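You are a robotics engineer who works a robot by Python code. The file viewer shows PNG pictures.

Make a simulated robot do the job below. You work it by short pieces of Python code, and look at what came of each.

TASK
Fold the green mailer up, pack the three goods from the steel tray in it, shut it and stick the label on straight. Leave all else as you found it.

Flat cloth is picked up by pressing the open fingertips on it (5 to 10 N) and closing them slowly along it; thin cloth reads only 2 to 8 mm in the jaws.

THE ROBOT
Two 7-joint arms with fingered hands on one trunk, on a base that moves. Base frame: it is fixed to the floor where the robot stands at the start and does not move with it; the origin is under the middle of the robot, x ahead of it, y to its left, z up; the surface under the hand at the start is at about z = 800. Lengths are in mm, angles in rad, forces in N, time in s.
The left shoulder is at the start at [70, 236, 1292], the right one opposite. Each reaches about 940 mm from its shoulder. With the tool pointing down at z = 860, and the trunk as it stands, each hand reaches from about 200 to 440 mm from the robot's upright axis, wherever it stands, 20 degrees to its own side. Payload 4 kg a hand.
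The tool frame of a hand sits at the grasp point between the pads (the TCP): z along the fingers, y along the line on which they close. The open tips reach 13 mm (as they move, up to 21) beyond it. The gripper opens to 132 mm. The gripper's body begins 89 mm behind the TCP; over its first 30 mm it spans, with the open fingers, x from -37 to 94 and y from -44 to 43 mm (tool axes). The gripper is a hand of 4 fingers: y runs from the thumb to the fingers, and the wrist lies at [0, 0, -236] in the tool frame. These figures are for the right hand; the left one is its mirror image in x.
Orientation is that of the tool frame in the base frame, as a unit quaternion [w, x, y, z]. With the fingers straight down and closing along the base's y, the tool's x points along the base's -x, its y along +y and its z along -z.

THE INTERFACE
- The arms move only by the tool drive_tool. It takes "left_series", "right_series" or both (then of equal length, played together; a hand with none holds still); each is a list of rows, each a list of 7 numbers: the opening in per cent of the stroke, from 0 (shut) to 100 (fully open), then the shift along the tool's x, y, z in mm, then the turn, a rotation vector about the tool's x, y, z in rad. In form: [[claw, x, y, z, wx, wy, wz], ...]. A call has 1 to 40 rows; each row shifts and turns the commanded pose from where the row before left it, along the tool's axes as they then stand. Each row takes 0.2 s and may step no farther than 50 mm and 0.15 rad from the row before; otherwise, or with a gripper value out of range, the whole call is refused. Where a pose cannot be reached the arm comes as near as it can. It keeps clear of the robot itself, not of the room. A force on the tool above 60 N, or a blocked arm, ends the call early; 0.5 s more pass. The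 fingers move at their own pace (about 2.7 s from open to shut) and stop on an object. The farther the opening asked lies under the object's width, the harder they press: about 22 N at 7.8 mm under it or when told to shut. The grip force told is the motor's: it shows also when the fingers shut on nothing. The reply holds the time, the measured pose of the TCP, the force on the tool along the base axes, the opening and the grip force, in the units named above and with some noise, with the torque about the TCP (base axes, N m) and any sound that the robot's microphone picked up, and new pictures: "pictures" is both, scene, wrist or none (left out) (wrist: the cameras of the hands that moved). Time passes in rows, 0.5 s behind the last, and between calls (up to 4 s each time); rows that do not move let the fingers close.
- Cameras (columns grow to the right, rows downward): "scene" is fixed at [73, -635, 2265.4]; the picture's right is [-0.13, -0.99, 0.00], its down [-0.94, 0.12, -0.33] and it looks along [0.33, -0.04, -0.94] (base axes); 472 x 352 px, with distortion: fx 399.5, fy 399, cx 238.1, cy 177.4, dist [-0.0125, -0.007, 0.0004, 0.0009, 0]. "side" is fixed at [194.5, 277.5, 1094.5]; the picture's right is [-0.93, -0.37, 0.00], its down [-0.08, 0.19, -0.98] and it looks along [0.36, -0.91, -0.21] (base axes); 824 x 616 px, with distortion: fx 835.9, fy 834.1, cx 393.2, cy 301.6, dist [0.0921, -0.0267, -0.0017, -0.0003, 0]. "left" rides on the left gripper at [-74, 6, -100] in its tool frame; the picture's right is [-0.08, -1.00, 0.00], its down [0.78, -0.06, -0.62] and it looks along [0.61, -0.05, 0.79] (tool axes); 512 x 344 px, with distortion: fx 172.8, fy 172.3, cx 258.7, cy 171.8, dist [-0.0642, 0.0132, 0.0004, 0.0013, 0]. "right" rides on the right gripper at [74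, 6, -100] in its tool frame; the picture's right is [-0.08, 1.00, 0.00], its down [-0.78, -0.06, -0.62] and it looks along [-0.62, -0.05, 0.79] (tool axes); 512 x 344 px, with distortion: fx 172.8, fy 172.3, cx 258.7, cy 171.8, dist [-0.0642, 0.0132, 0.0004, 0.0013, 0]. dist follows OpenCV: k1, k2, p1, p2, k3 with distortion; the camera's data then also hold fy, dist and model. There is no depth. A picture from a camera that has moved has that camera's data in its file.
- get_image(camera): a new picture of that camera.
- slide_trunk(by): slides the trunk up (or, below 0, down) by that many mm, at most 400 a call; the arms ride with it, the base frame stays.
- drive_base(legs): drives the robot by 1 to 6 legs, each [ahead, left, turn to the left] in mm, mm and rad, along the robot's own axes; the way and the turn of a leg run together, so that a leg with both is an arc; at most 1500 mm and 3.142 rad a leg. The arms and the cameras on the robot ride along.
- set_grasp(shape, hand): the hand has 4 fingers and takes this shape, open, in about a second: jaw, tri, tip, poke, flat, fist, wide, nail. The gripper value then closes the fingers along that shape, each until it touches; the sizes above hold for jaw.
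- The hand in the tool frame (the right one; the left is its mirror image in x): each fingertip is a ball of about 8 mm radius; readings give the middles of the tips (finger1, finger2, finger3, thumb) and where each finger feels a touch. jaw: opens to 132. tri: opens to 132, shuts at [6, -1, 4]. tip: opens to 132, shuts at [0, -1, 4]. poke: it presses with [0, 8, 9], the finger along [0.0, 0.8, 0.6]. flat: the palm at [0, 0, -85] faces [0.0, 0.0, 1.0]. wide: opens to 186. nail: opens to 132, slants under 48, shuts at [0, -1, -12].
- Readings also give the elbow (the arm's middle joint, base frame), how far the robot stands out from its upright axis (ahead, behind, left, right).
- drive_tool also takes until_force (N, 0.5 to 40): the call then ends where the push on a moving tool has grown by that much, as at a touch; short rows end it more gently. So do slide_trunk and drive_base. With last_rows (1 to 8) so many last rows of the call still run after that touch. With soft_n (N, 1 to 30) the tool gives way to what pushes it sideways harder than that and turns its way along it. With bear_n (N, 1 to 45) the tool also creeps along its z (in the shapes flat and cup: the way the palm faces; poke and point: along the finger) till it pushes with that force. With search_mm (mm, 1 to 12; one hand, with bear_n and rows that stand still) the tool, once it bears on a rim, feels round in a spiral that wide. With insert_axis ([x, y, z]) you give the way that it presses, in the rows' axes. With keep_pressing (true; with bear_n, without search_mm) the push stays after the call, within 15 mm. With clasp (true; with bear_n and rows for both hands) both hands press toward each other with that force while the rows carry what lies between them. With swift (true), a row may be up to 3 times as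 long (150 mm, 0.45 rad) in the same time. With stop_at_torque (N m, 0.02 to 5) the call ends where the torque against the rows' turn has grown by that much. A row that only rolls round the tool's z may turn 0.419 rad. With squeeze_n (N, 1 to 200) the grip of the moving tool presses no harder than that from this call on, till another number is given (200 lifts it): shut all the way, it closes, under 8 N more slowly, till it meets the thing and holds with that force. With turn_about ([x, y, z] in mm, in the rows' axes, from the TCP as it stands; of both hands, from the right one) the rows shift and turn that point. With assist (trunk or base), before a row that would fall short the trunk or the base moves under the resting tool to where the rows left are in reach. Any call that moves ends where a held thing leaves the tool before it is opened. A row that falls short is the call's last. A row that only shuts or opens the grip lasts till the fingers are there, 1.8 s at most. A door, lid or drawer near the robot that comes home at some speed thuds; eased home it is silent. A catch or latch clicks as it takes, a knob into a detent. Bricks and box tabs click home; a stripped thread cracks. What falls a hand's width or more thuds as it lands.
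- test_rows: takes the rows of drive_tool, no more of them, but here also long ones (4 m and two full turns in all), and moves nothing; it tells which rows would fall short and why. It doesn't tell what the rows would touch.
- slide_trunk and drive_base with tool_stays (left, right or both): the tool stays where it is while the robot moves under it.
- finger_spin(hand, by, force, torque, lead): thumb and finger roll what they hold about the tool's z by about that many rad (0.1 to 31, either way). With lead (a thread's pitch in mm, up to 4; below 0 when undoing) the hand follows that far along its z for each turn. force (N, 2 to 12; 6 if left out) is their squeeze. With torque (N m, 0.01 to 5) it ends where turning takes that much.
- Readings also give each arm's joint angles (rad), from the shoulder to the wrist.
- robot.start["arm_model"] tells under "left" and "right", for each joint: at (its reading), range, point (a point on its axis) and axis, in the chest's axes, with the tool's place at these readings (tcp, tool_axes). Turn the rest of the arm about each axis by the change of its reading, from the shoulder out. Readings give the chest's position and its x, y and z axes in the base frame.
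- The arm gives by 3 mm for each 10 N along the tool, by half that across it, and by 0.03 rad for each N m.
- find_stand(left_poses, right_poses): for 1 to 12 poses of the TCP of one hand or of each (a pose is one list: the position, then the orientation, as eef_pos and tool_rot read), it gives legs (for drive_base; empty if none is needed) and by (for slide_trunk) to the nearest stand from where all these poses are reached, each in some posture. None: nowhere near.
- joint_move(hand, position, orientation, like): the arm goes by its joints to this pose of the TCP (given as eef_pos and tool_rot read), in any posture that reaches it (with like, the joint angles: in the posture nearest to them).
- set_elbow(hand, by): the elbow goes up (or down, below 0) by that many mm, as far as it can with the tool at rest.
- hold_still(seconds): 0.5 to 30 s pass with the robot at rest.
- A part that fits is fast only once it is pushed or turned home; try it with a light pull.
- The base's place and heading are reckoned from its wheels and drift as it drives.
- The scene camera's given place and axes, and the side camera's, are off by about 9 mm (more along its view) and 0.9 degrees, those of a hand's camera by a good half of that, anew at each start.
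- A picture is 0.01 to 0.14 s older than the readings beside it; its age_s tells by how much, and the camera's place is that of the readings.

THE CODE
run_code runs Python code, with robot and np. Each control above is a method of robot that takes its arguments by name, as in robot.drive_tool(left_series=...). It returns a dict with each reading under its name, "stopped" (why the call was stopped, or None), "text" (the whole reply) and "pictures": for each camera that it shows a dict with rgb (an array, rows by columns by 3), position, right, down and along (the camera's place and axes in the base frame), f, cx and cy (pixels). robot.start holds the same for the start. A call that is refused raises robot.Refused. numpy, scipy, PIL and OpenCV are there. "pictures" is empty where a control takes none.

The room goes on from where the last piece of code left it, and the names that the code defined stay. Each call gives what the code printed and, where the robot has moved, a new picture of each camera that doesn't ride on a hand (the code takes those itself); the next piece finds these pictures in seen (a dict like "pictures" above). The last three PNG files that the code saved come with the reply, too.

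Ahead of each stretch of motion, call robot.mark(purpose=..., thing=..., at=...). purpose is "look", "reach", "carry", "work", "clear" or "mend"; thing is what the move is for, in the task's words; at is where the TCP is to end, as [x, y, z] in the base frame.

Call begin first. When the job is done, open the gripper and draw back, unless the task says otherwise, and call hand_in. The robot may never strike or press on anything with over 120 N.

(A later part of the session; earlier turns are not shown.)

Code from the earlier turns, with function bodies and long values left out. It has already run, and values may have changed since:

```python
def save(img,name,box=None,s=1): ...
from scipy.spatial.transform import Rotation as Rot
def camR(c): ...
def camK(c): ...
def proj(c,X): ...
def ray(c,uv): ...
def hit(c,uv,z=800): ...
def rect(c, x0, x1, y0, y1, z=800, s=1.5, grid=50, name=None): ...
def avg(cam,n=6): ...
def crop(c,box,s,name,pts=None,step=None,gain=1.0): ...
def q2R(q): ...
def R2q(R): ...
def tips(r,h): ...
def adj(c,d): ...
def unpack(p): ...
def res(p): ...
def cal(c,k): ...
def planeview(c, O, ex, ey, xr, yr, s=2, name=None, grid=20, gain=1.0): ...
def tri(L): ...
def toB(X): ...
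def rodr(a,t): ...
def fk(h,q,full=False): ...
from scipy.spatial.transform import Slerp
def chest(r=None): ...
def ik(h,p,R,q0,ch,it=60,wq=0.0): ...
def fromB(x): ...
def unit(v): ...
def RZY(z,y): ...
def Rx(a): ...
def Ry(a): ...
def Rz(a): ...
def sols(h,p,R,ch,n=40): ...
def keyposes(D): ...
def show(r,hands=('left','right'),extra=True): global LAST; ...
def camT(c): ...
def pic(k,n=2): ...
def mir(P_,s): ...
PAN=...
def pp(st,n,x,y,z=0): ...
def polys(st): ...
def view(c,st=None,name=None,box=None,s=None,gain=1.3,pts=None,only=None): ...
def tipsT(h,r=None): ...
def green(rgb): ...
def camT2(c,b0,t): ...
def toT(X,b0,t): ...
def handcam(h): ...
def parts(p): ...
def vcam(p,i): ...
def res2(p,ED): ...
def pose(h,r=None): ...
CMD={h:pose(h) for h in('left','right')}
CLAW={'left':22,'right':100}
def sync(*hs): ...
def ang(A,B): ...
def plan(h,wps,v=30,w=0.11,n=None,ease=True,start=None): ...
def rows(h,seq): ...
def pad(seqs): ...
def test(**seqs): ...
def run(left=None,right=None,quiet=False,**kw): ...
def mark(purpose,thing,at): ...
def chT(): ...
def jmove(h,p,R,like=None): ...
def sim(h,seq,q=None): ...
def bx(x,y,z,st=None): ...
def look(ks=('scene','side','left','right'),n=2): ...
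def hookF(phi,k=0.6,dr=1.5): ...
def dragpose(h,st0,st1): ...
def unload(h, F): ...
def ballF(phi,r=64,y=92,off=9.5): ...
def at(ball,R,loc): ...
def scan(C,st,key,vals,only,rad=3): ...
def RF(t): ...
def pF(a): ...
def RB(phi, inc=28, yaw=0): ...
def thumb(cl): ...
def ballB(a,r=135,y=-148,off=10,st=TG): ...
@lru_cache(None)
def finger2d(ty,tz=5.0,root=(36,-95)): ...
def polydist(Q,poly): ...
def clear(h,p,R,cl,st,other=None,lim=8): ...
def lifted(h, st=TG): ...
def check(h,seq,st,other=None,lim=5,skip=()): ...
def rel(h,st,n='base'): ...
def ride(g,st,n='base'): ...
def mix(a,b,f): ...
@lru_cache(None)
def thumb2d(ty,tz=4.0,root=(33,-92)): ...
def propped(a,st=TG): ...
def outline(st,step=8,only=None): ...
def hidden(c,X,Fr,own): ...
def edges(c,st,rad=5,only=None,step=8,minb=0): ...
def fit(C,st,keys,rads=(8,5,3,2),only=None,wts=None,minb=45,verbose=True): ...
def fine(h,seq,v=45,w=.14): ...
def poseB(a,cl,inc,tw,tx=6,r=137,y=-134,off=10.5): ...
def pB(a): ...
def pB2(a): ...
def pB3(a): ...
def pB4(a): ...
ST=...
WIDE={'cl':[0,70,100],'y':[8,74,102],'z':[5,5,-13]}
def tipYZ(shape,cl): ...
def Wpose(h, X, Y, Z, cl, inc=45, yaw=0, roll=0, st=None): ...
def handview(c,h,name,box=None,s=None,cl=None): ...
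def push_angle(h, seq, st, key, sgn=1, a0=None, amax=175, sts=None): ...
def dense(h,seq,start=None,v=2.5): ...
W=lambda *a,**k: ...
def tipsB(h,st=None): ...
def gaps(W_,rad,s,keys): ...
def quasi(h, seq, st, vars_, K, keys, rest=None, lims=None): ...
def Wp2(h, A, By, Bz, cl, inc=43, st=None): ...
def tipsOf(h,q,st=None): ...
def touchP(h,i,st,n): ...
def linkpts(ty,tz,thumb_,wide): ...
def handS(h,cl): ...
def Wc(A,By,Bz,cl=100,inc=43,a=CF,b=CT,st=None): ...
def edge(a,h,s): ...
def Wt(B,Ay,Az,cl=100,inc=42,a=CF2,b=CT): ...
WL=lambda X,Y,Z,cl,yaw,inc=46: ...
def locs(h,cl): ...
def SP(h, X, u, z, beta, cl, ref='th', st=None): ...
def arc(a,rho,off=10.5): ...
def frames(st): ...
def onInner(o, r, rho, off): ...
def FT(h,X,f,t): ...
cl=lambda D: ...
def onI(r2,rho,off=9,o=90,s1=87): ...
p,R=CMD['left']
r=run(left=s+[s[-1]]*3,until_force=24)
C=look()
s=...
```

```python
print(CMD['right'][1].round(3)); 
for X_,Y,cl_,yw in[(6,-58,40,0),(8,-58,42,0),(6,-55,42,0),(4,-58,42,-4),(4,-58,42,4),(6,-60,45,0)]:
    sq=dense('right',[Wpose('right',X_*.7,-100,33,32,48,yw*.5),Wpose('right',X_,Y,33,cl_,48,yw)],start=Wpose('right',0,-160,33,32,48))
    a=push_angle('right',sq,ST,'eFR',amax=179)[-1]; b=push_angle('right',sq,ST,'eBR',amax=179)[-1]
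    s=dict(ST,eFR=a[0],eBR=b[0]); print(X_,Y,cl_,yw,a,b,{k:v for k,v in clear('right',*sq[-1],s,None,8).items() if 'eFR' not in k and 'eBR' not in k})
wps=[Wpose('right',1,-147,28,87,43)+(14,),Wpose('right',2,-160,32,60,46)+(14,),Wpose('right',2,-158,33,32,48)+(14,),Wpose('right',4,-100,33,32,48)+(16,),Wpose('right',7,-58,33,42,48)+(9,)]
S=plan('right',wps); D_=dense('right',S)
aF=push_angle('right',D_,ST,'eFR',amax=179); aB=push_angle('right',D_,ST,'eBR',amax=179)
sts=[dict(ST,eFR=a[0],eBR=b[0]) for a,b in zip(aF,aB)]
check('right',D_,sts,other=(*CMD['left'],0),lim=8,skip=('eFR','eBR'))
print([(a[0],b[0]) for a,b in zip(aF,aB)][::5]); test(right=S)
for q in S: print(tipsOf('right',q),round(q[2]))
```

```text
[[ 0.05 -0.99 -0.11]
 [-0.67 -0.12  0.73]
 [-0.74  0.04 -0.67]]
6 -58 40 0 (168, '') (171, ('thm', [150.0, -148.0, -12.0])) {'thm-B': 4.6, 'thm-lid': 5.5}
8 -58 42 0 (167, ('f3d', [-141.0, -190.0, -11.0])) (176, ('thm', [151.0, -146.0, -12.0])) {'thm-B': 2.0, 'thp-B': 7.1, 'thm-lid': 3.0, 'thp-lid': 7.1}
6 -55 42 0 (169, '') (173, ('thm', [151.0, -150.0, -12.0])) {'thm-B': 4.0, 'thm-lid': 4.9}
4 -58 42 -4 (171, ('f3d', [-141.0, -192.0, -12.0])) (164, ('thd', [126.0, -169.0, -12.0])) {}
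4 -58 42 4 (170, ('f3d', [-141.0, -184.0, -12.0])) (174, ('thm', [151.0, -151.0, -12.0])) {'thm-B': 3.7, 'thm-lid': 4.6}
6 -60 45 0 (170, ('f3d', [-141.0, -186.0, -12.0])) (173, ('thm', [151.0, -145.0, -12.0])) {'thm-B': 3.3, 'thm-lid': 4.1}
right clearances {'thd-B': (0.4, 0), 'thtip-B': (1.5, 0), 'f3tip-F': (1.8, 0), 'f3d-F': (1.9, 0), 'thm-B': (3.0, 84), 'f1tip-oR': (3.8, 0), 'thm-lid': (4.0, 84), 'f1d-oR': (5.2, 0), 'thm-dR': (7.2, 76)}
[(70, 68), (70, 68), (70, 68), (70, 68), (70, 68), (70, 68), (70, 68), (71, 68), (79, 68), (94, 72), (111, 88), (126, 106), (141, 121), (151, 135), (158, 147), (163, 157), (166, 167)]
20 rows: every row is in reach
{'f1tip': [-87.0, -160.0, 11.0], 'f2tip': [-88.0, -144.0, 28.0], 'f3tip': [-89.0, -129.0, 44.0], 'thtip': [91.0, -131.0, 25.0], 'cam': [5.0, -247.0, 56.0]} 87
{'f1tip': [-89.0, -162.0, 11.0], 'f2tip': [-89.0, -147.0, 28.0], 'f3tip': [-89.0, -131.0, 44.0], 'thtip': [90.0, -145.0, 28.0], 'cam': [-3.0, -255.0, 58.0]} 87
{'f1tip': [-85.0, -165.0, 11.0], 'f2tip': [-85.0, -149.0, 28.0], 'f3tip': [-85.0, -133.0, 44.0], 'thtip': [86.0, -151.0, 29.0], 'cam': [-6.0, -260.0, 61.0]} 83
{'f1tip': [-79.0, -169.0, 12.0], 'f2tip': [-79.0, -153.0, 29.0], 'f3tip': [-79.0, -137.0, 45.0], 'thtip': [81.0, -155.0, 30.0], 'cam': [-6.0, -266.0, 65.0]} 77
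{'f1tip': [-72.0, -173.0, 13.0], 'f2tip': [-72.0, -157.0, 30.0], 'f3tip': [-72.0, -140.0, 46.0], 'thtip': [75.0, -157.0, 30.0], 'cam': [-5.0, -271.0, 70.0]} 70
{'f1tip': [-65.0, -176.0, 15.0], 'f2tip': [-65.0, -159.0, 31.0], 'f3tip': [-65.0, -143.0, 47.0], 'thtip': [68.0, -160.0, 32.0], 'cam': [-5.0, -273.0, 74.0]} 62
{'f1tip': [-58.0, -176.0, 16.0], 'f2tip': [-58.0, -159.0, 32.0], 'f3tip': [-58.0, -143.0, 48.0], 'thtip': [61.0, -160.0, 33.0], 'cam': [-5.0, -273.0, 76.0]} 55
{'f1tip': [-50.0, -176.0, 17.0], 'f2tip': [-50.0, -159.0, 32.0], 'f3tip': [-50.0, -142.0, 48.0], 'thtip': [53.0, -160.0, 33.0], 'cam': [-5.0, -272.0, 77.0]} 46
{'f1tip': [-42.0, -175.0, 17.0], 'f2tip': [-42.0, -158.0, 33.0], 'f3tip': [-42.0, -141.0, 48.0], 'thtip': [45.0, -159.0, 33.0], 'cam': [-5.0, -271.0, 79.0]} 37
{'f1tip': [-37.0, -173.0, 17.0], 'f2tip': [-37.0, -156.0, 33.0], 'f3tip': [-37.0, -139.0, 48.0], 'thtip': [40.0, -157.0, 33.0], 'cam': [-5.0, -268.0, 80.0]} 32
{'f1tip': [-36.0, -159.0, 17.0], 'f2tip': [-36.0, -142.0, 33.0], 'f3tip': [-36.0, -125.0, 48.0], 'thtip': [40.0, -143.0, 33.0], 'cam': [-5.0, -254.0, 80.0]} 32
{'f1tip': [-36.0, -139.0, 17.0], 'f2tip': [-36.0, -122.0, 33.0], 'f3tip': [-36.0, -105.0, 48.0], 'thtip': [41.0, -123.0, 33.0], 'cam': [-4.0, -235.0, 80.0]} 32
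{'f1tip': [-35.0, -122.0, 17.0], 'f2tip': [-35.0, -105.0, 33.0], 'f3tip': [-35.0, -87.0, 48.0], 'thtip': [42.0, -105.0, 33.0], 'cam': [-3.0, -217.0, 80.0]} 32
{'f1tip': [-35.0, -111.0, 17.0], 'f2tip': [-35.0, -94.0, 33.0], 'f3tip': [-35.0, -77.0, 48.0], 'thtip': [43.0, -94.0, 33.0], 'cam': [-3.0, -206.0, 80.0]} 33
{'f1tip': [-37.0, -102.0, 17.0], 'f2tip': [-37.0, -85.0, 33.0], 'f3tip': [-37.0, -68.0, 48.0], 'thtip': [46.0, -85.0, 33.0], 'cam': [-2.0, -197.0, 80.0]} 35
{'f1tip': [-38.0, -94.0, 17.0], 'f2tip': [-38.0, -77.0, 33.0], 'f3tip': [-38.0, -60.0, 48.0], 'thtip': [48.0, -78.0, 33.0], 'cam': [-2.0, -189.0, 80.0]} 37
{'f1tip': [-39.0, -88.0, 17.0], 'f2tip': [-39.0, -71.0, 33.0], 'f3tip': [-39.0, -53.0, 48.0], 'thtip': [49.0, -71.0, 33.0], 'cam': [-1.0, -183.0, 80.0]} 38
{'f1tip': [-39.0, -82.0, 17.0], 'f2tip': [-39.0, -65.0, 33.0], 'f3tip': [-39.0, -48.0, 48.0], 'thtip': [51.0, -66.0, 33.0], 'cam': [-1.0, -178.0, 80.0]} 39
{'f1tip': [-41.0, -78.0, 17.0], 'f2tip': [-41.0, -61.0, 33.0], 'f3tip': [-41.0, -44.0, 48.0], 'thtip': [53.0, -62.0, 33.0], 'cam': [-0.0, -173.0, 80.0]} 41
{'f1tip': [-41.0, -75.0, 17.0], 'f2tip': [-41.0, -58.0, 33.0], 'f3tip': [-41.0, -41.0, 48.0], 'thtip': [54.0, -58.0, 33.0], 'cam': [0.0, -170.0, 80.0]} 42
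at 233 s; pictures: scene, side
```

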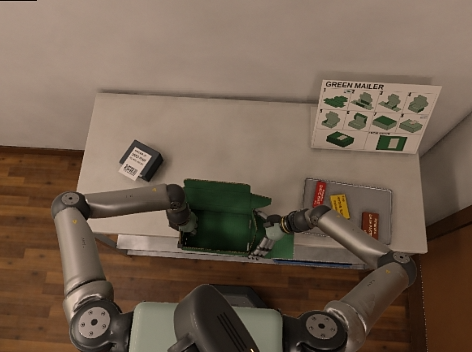

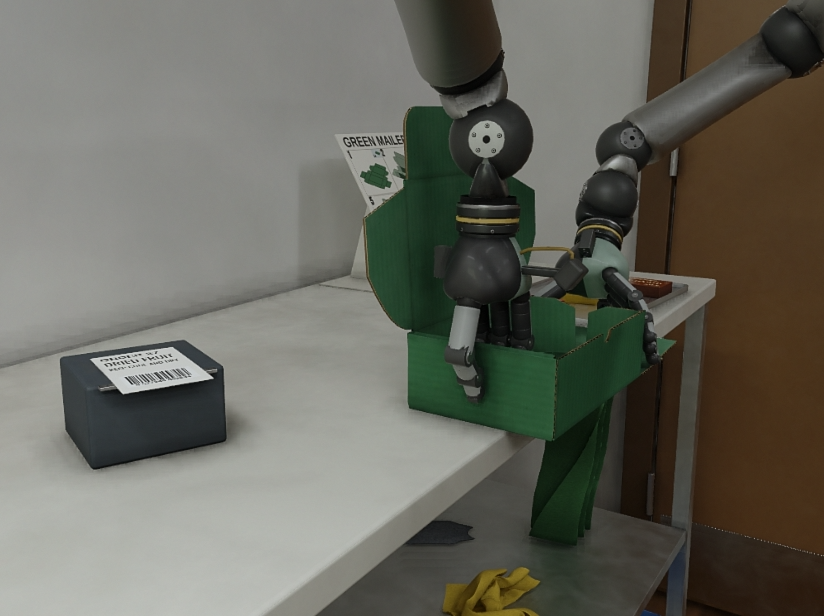

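```python
wps=[Wpose('right',1,-149,28,87,43)+(14,),Wpose('right',2,-163,32,60,46)+(14,),Wpose('right',2,-162,33,36,48)+(14,),Wpose('right',2,-150,33,32,48)+(8,),Wpose('right',4,-100,33,32,48)+(15,),Wpose('right',6,-57,33,42,48)+(9,)]
S=plan('right',wps)
mark('work','right ears of the green mailer',S[-1][0])
r=run(right=S,squeeze_n=200)
print(tipsB('right'))
C=look(('side','right','scene'))
view(C['side'],None,'a.png',box=(480,230,720,400),gain=1.5); view(C['right'],None,'c.png',gain=2)
```

```text
t 237.4 stopped: None
right B [-153.4  -10.7   35.8] z [ 0.03  0.67 -0.74] y [-1.    0.04 -0.  ] F [-1.1 -0.1 -0.3] open 79.6 grip 0.1 q [0.799, 0.787, -1.475, 1.794, -0.628, -0.089, -0.874]
  > left_touch: [[-22.8, 4.1, 2.9], [-0.4, 5.3, 3.3], [23.3, 4.7, 4.0], [-0.5, -4.7, 0.4]]
  > right_touch: [-, -, [-21.7, 68.1, -13.2], [0.1, -73.1, -48.9]]
   err right [-3.2  0.5 -0.5] 0.008
[[-45.  -73.8  17. ]
 [-44.4 -55.3  31.3]
 [-50.3 -38.9  47.3]
 [ 55.9 -57.7  33.5]]
at 238 s; pictures: scene, side, a.png, c.png
```

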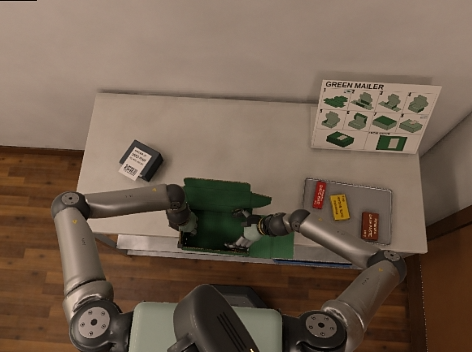

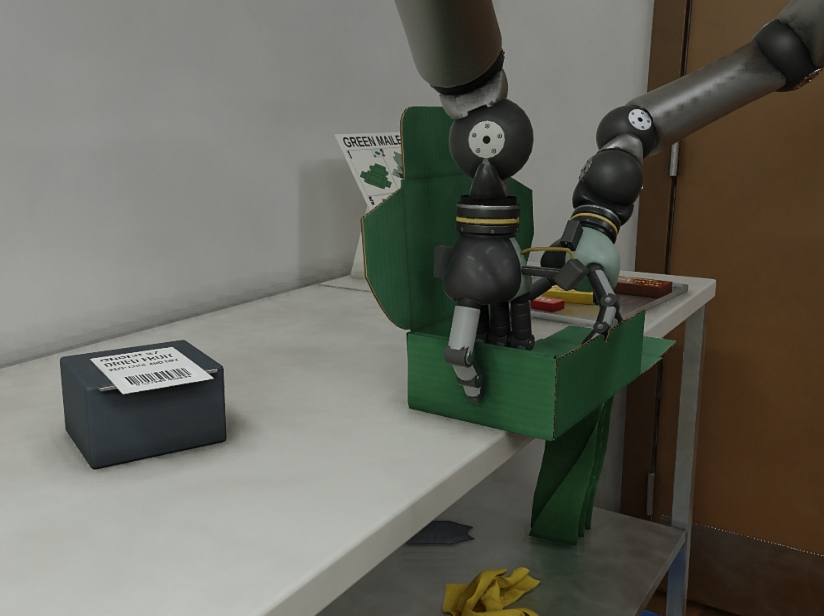

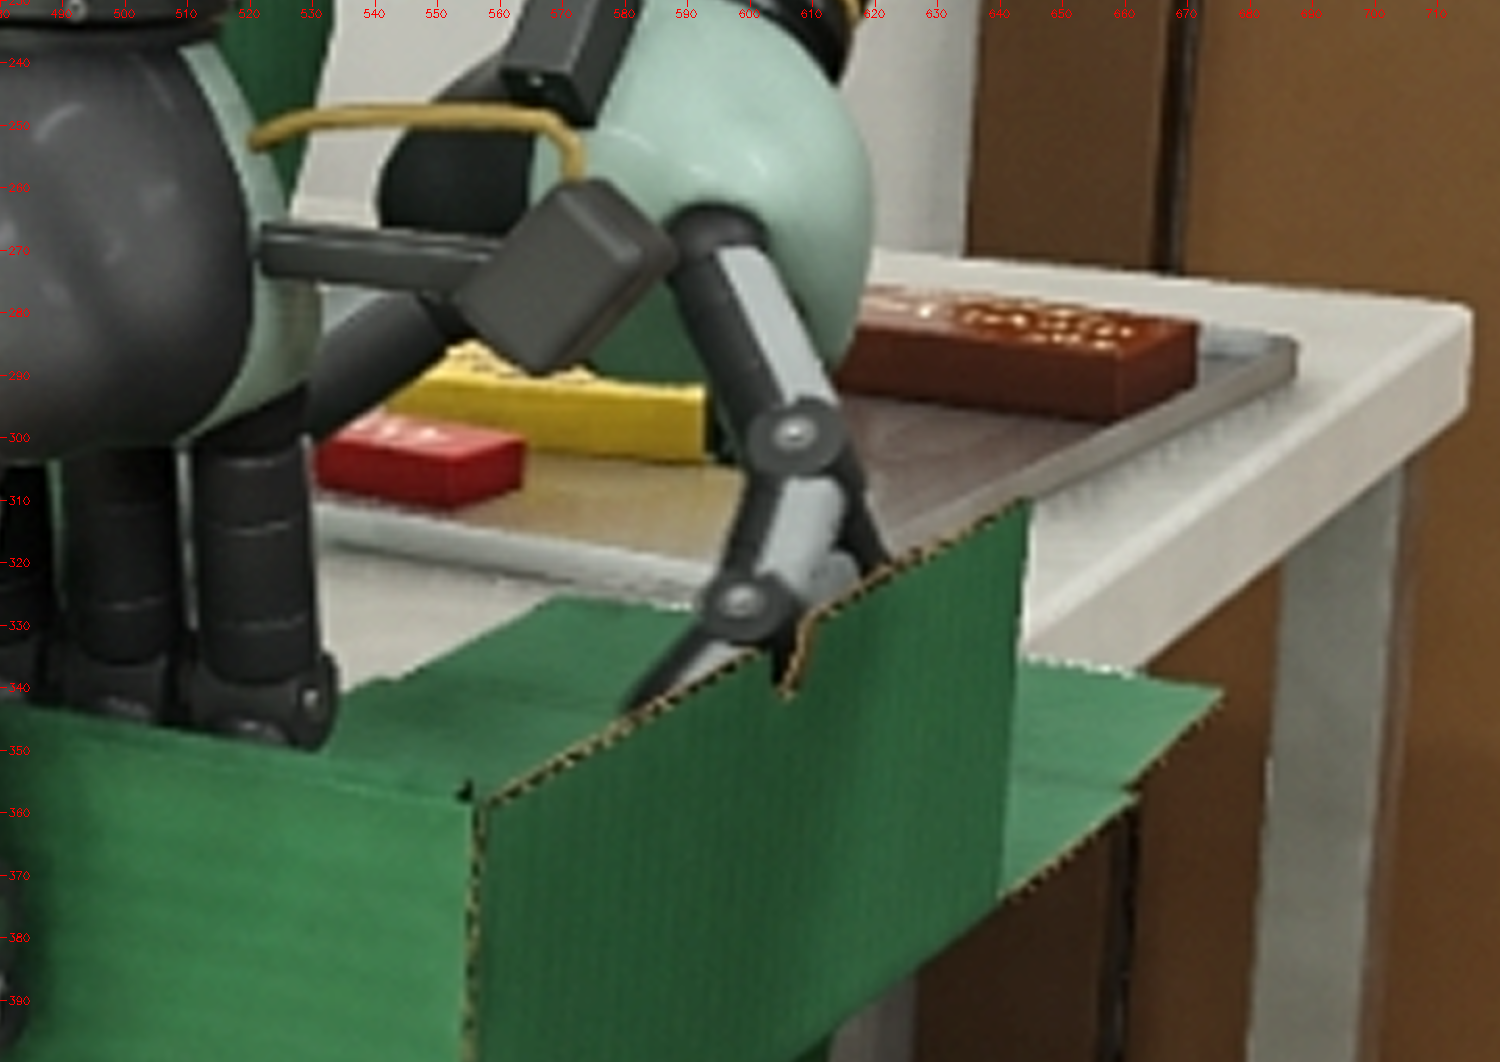

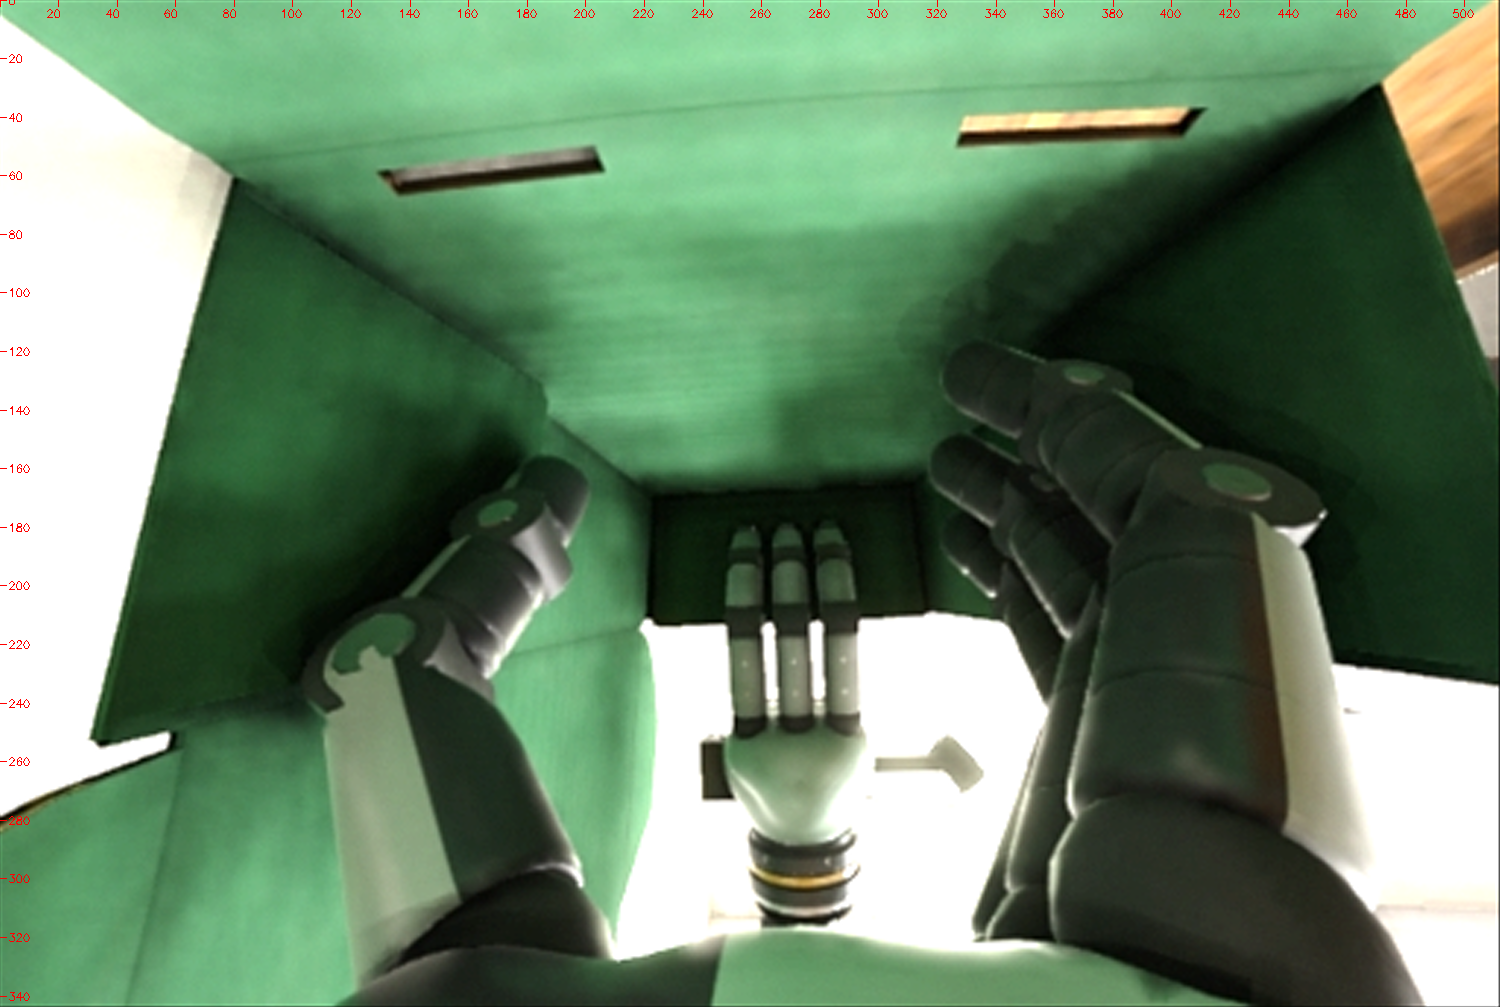

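```python
s1=fit(C,dict(ST,eFR=170,eBR=165,B=85),['x','y','yaw','F','B','lid','eFR','eBR'])
view(C['right'],s1,'c.png',gain=2)
pre=SP('right',-60,182,-15,33,15); print(pre[0].round(1),pre[1].round(2),tipsOf('right',pre))
print(np.degrees(ang(CMD['right'][1],pre[1])))
```

```text
{'x': -152.1, 'y': 47.7, 'yaw': -1.9, 'F': 87.9, 'B': 85.4, 'lid': 0.7, 'eFR': 170.1, 'eBR': 81.2} {'side': 230, 'right': 134, 'scene': 145} med 0.34
[-222.5 -244.     6.9] [[-1.    0.02  0.03]
 [ 0.03  0.54  0.84]
 [ 0.    0.84 -0.54]] {'f1tip': [-83.0, -279.0, 23.0], 'f2tip': [-60.0, -279.0, 23.0], 'f3tip': [-37.0, -279.0, 23.0], 'thtip': [-60.0, -304.0, -15.0], 'cam': [-112.0, -380.0, 69.0]}
90.97620040160075
at 238 s; pictures: c.png
```

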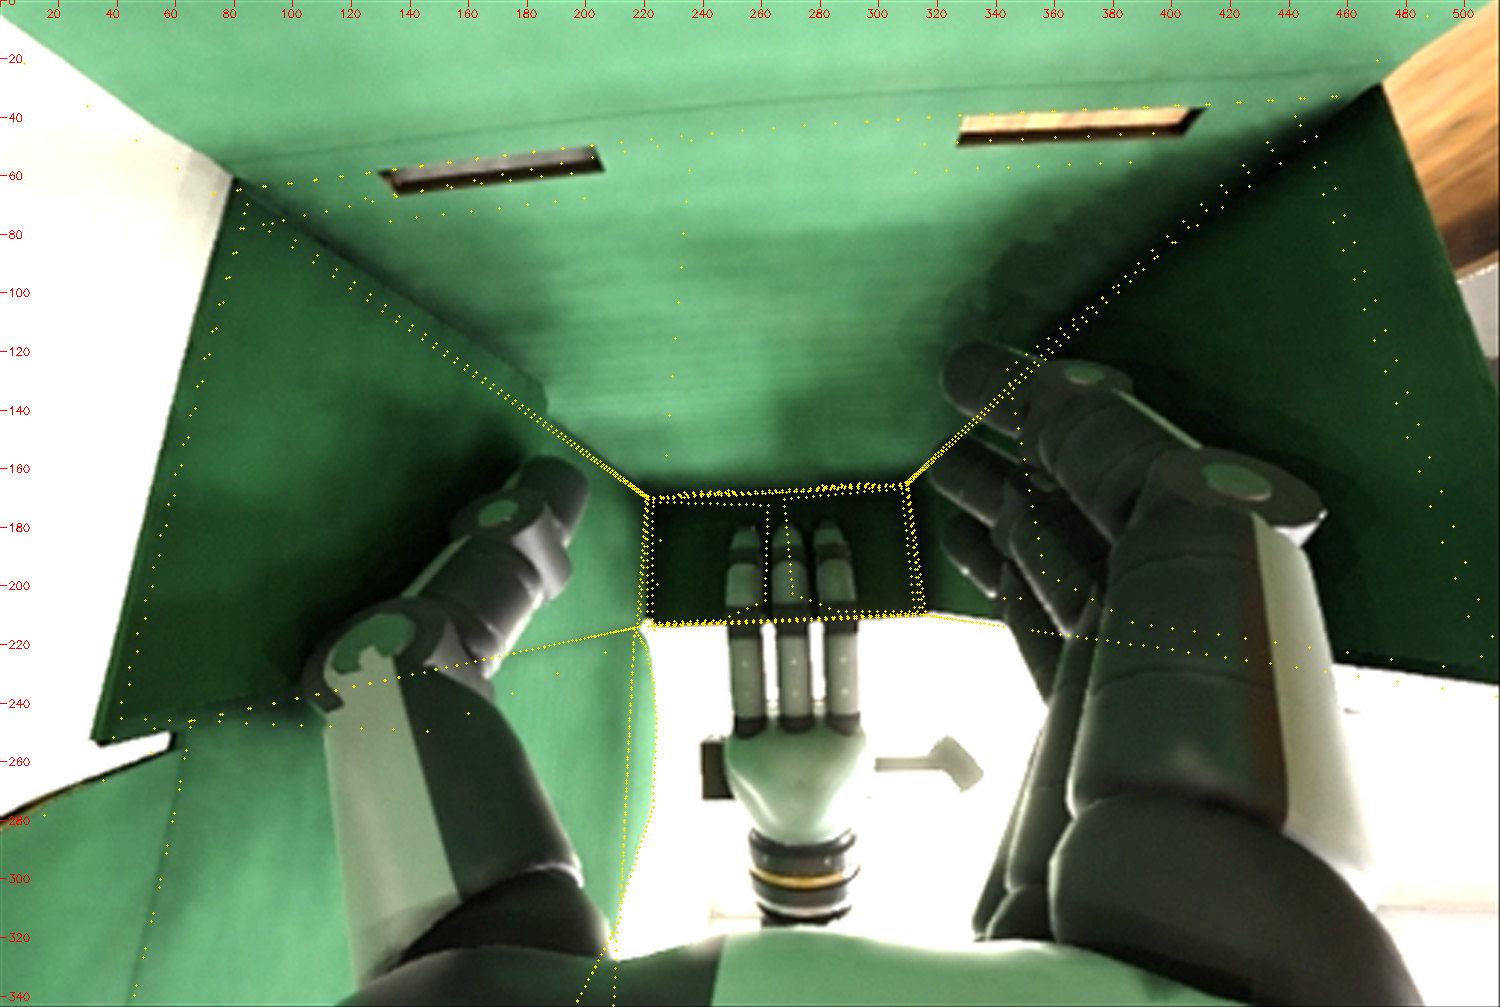

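```python
S=plan('right',[Wpose('right',4,-100,33,32,48)+(13,),Wpose('right',0,-150,35,26,47)+(18,),Wpose('right',-6,-185,42,22,45)+(18,)])
mark('clear','right ears of the green mailer',S[-1][0])
r=run(right=S)
C=look(('side','right','scene'))
s1=fit(C,dict(ST,eFR=90,eBR=90),['x','y','yaw','F','B','lid','eFR','eBR'])
view(C['side'],s1,'a.png',box=(480,230,720,400),gain=1.5); view(C['right'],s1,'c.png',gain=2); view(C['scene'],None,'b.png',box=(170,170,320,270),gain=1.8)
```

```text
t 240.5 stopped: None
right B [-168.7 -138.3   44.6] z [ 0.03  0.71 -0.71] y [-1.    0.04 -0.  ] F [ 1.2 -1.4 -0.5] open 40.3 grip 0.1 q [0.77, 1.093, -1.478, 1.829, -0.581, 0.178, -1.019]
  > left_touch: [[-22.7, 4.6, 3.2], [-0.4, 5.0, 3.3], [22.8, 4.6, 3.9], [0.0, -5.0, 0.8]]
   err right [-2.5  0.6 -0.6] 0.004
{'x': -153.1, 'y': 48.9, 'yaw': -2.1, 'F': 89.0, 'B': 86.1, 'lid': -0.5, 'eFR': 86.6, 'eBR': 86.5} {'side': 241, 'right': 144, 'scene': 234} med 0.23
at 241 s; pictures: scene, side, a.png, c.png, b.png
```

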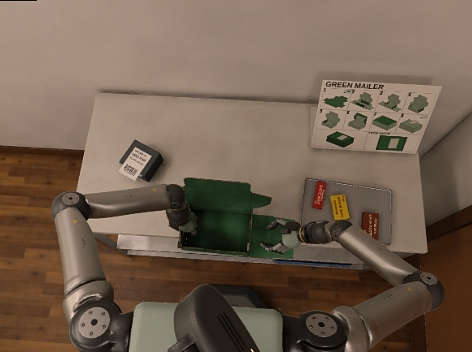

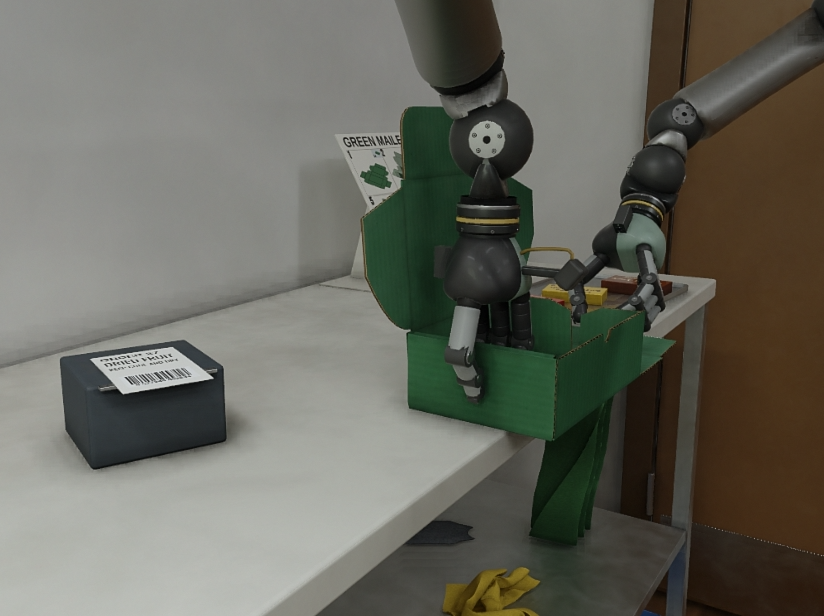

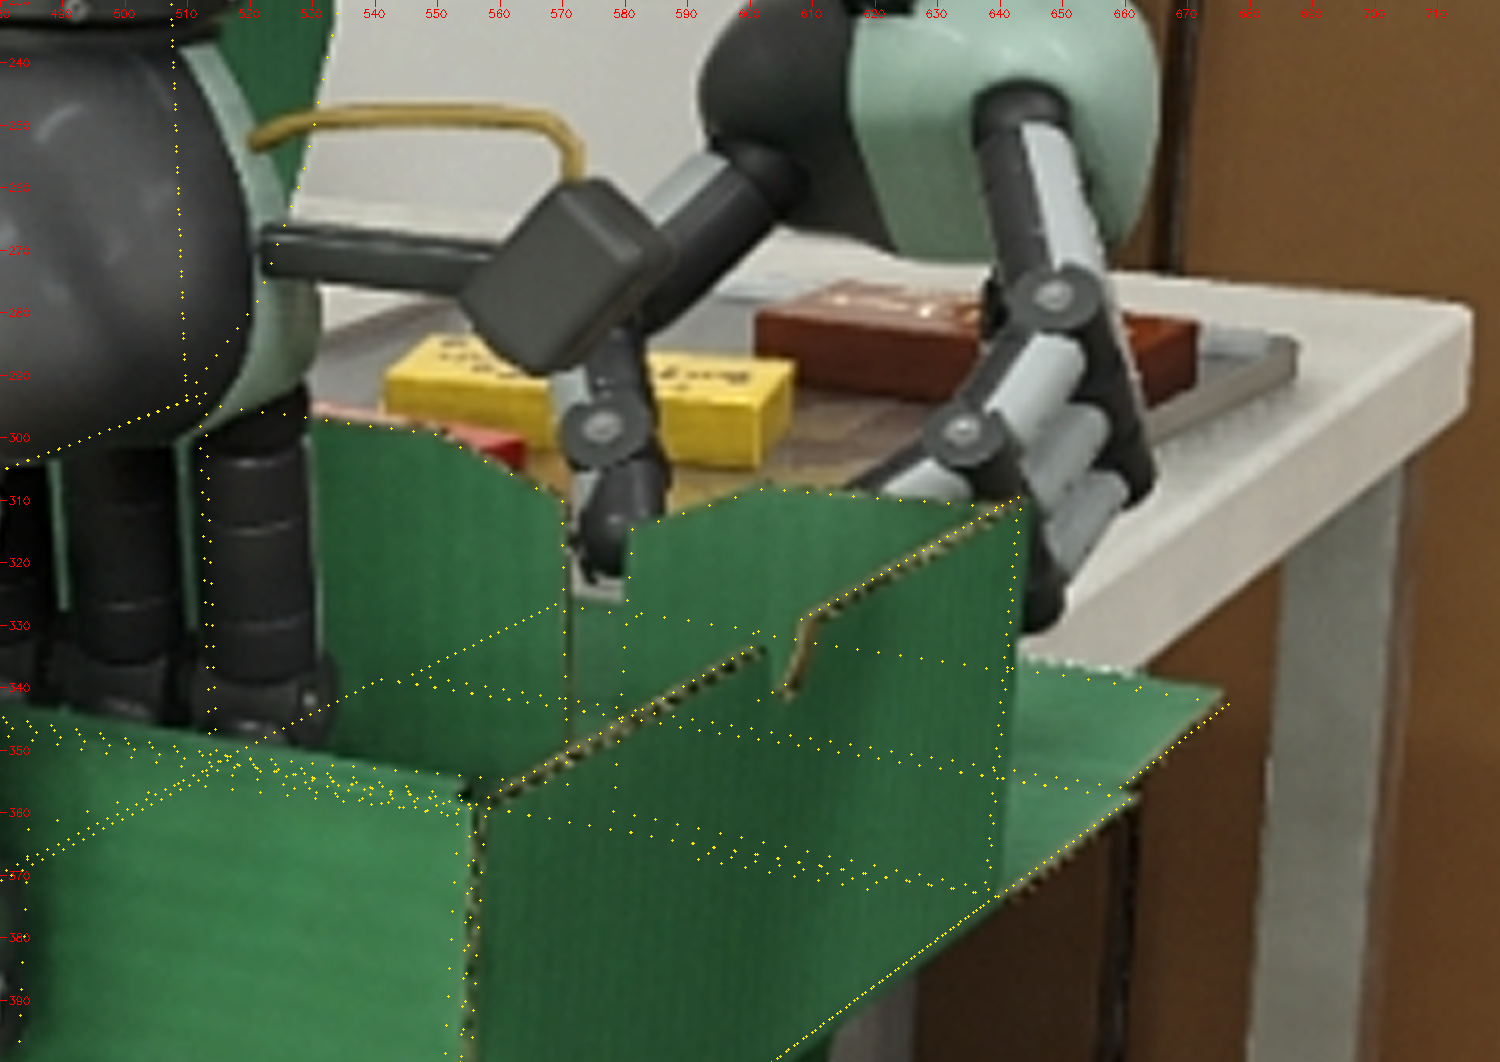

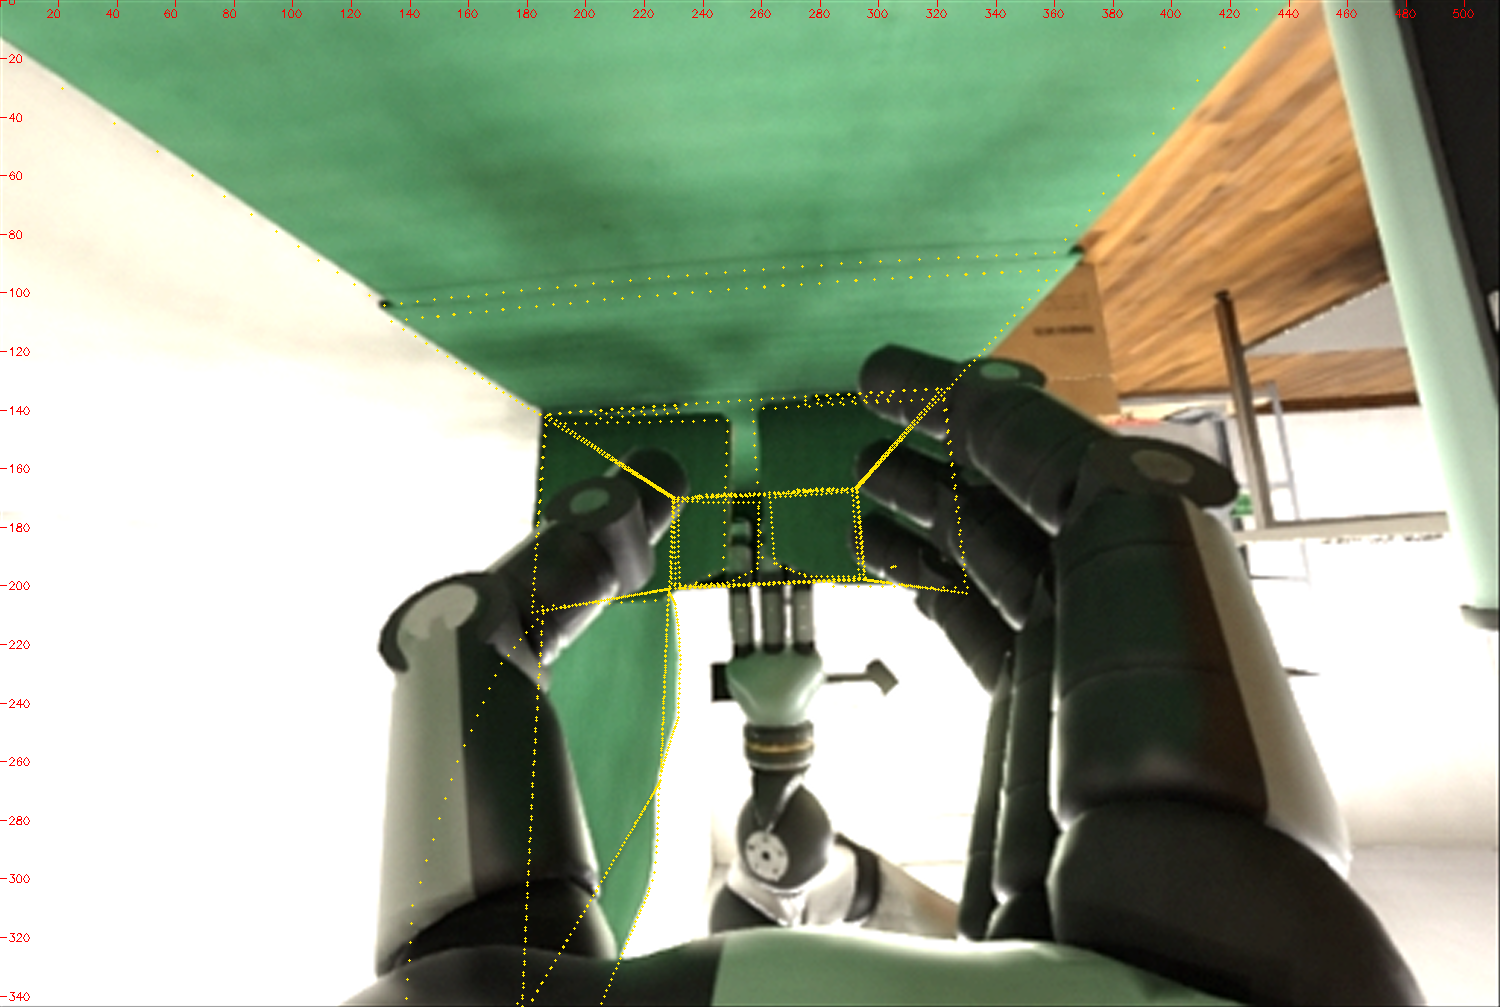

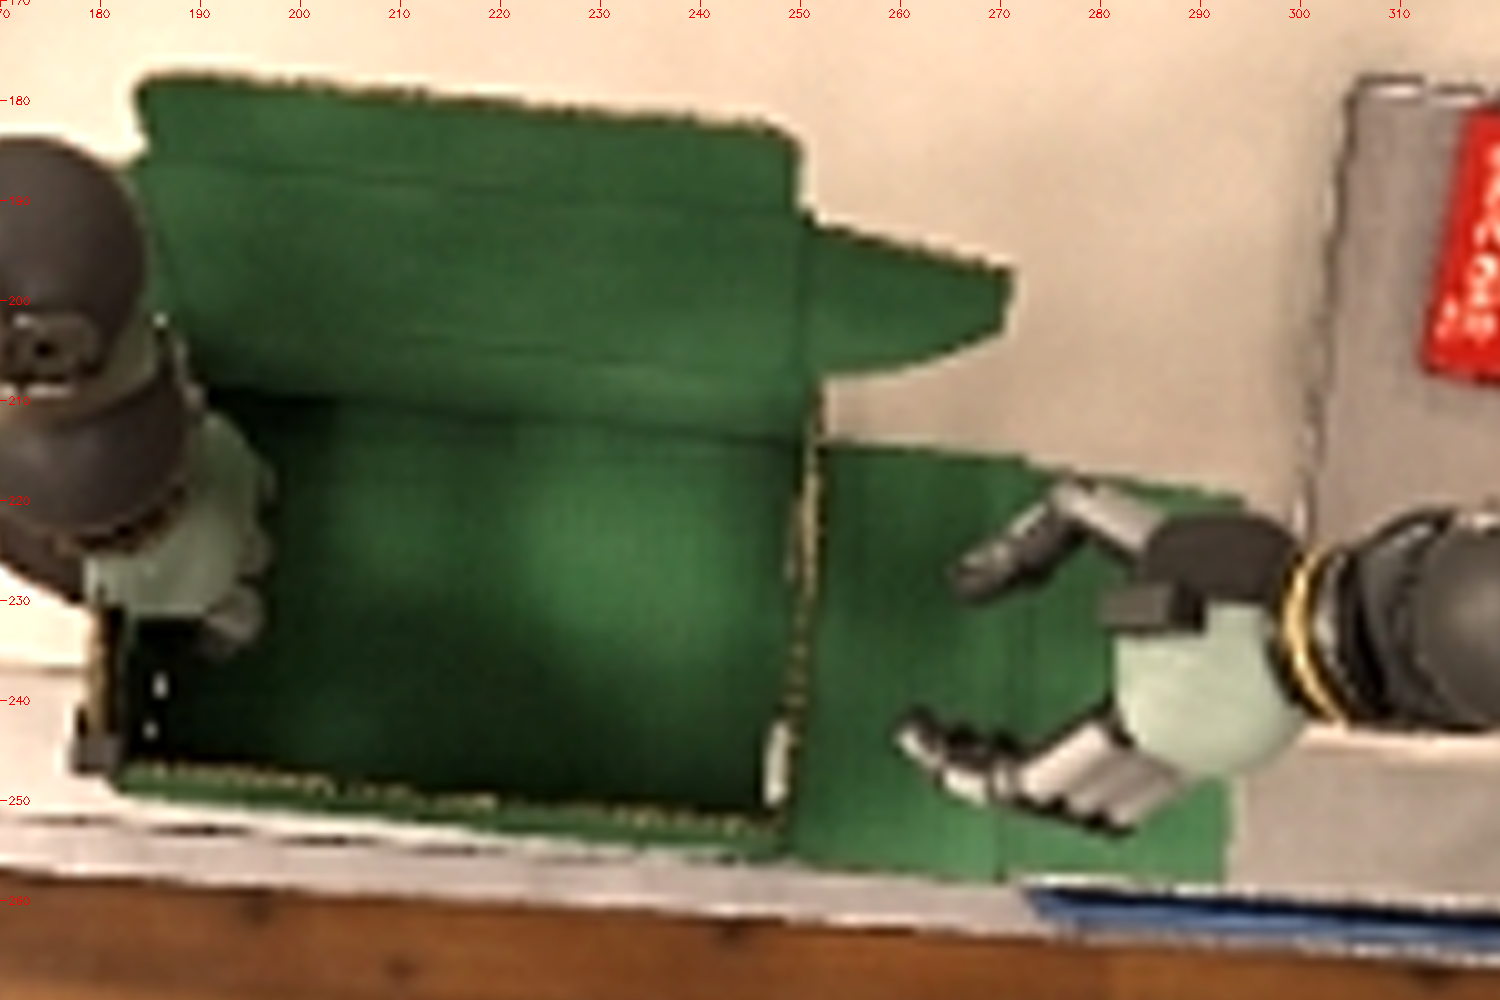

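```python
ST.update(x=-153.1,y=48.9,yaw=-2.0,F=89,B=86.3,lid=-.3,eFR=86.5,eBR=86.5,dR=1)
pre=SP('right',-55,184,-15,33,15); hook=SP('right',-53,148,-15,33,15)
sl=Slerp([0,1],Rot.from_matrix(np.array([CMD['right'][1],pre[1]])))
m1=(bx(-35,-255,52),sl(.45).as_matrix(),18); m2=(bx(-52,-298,34),sl(.85).as_matrix(),15)
S=plan('right',[m1+(25,),m2+(18,),pre+(12,),hook+(10,)],w=.12)
check('right',dense('right',S),ST,lim=15); test(right=S)
for q in S[::2]: print(tipsOf('right',q))
# raising
RA=[]
for a in np.r_[-2,4,10,17,24,32,40,48,56,64,71,78,83,87]:
    u,z=arc(a,np.interp(a,[0,78,90],[148,145,142])); RA.append(SP('right',np.interp(a,[10,70],[-53,-5]),u,z,np.interp(a,[0,78,90],[33,20,18]),15))
D_=dense('right',RA,start=hook)
# panel as one stiff plate
def push_side(h,seq,st):
    a=st['oR']; out=[]
    for p,R,cl in seq:
        nm,Q,rad=handS(h,cl); W_=p+Q@R.T; i=[k for k,n in enumerate(nm) if n.startswith('th')]
        while a<100:
            s=dict(st,oR=a); Fr=frames(s); Rn,t_=Fr['iR']; L=(W_[i]-t_)@Rn
            if (np.hypot(polydist(L,PAN['iR'][3]),L[:,2]+1)-1-rad[i]).min()>0: break
            a+=.5
        out.append(dict(st,oR=a))
    return out
sts=push_side('right',D_,ST); print([s['oR'] for s in sts][::8],sts[-1]['oR'])
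check('right',D_,sts,lim=15,other=(*CMD['left'],0)); test(right=S+fine('right',[hook])[-1:]+RA)
```

```text
right clearances {'thd-iR': (2.7, 104), 'thtip-iR': (3.6, 97), 'thm-iR': (6.0, 104), 'f2tip-iR': (14.6, 87), 'f3tip-iR': (14.6, 87), 'f1tip-iR': (14.7, 100)}
21 rows: every row is in reach
{'f1tip': [-40.0, -207.0, 29.0], 'f2tip': [-38.0, -191.0, 45.0], 'f3tip': [-37.0, -175.0, 62.0], 'thtip': [19.0, -194.0, 43.0], 'cam': [-19.0, -307.0, 84.0]}
{'f1tip': [-49.0, -220.0, 35.0], 'f2tip': [-44.0, -204.0, 51.0], 'f3tip': [-39.0, -189.0, 68.0], 'thtip': [11.0, -213.0, 42.0], 'cam': [-32.0, -322.0, 87.0]}
{'f1tip': [-58.0, -233.0, 41.0], 'f2tip': [-49.0, -219.0, 56.0], 'f3tip': [-40.0, -204.0, 72.0], 'thtip': [1.0, -233.0, 40.0], 'cam': [-46.0, -338.0, 89.0]}
{'f1tip': [-66.0, -247.0, 46.0], 'f2tip': [-53.0, -234.0, 60.0], 'f3tip': [-40.0, -222.0, 74.0], 'thtip': [-10.0, -253.0, 37.0], 'cam': [-62.0, -353.0, 91.0]}
{'f1tip': [-72.0, -262.0, 51.0], 'f2tip': [-55.0, -252.0, 62.0], 'f3tip': [-38.0, -242.0, 74.0], 'thtip': [-23.0, -274.0, 34.0], 'cam': [-77.0, -369.0, 94.0]}
{'f1tip': [-78.0, -279.0, 50.0], 'f2tip': [-57.0, -271.0, 58.0], 'f3tip': [-37.0, -264.0, 67.0], 'thtip': [-35.0, -296.0, 25.0], 'cam': [-91.0, -384.0, 93.0]}
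{'f1tip': [-80.0, -286.0, 45.0], 'f2tip': [-57.0, -282.0, 50.0], 'f3tip': [-35.0, -278.0, 54.0], 'thtip': [-46.0, -307.0, 14.0], 'cam': [-101.0, -389.0, 89.0]}
{'f1tip': [-79.0, -282.0, 26.0], 'f2tip': [-56.0, -281.0, 27.0], 'f3tip': [-33.0, -280.0, 28.0], 'thtip': [-53.0, -307.0, -10.0], 'cam': [-106.0, -384.0, 71.0]}
{'f1tip': [-78.0, -277.0, 23.0], 'f2tip': [-55.0, -277.0, 23.0], 'f3tip': [-32.0, -277.0, 23.0], 'thtip': [-55.0, -302.0, -15.0], 'cam': [-107.0, -378.0, 69.0]}
{'f1tip': [-77.0, -263.0, 23.0], 'f2tip': [-54.0, -263.0, 23.0], 'f3tip': [-31.0, -263.0, 23.0], 'thtip': [-54.0, -288.0, -15.0], 'cam': [-106.0, -364.0, 69.0]}
{'f1tip': [-76.0, -245.0, 23.0], 'f2tip': [-53.0, -245.0, 23.0], 'f3tip': [-30.0, -245.0, 23.0], 'thtip': [-53.0, -270.0, -15.0], 'cam': [-105.0, -346.0, 69.0]}
[0, 5.0, 12.0, 19.0, 26.0, 33.0, 40.0, 47.5, 54.5, 61.5, 68.5, 76.0, 84.0] 87.0
right clearances {'thtip-iR': (0.0, 14), 'thd-iR': (0.2, 2), 'thm-iR': (4.0, 2), 'f1tip-iR': (13.0, 0), 'f2tip-iR': (13.0, 0), 'f3tip-iR': (13.0, 0)}
36 rows: every row is in reach
at 241 s; pictures: scene, side
```

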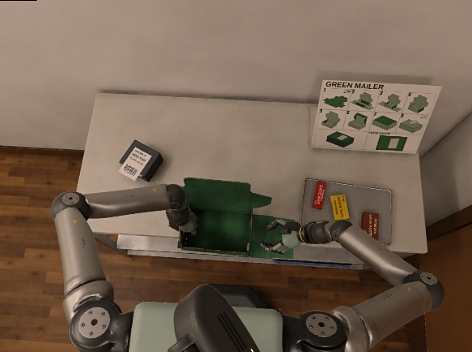

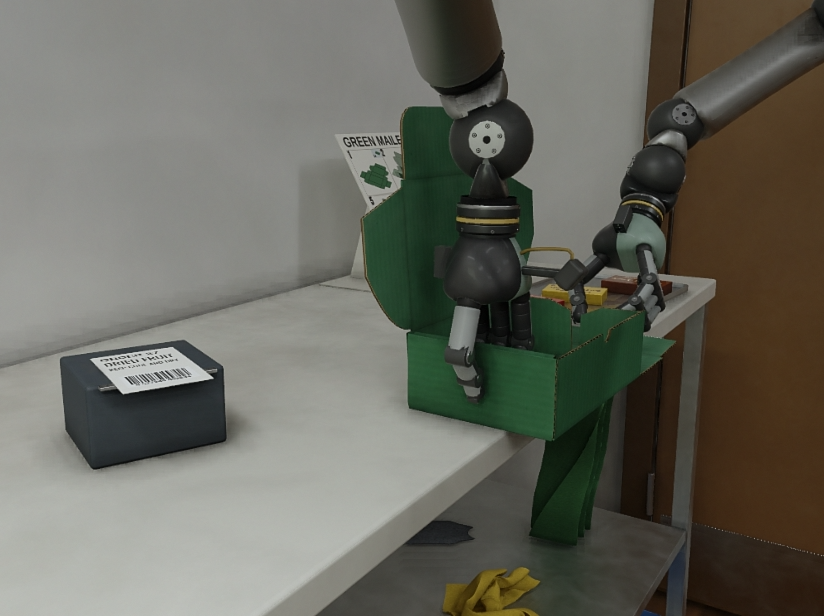

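```python
mark('reach','right side panel of the green mailer',S[-1][0])
r=run(right=S); print(tipsB('right'))
C=look(('side','right'))
view(C['side'],ST,'a.png',box=(560,230,760,400),gain=1.5); view(C['right'],ST,'c.png',gain=1.5)
```

```text
t 245.2 stopped: None
right B [-217.1 -209.3    4.8] z [ 0.03  0.84 -0.54] y [0.02 0.54 0.84] F [-0.1  0.9 -0.1] open 27.5 grip 0.0 q [0.468, 1.162, -1.346, 1.604, -0.469, 0.572, 0.291]
  > left_touch: [[-23.2, 4.1, 3.3], [0.6, 5.1, 3.0], [22.9, 5.1, 2.8], [0.5, -5.5, 1.2]]
   err right [-2.   0.9 -2.1] 0.004
[[ -77.8 -243.8   20.1]
 [ -54.7 -244.5   21. ]
 [ -32.  -244.2   20.7]
 [ -54.9 -269.   -16.7]]
at 245 s; pictures: scene, side, a.png, c.png
```

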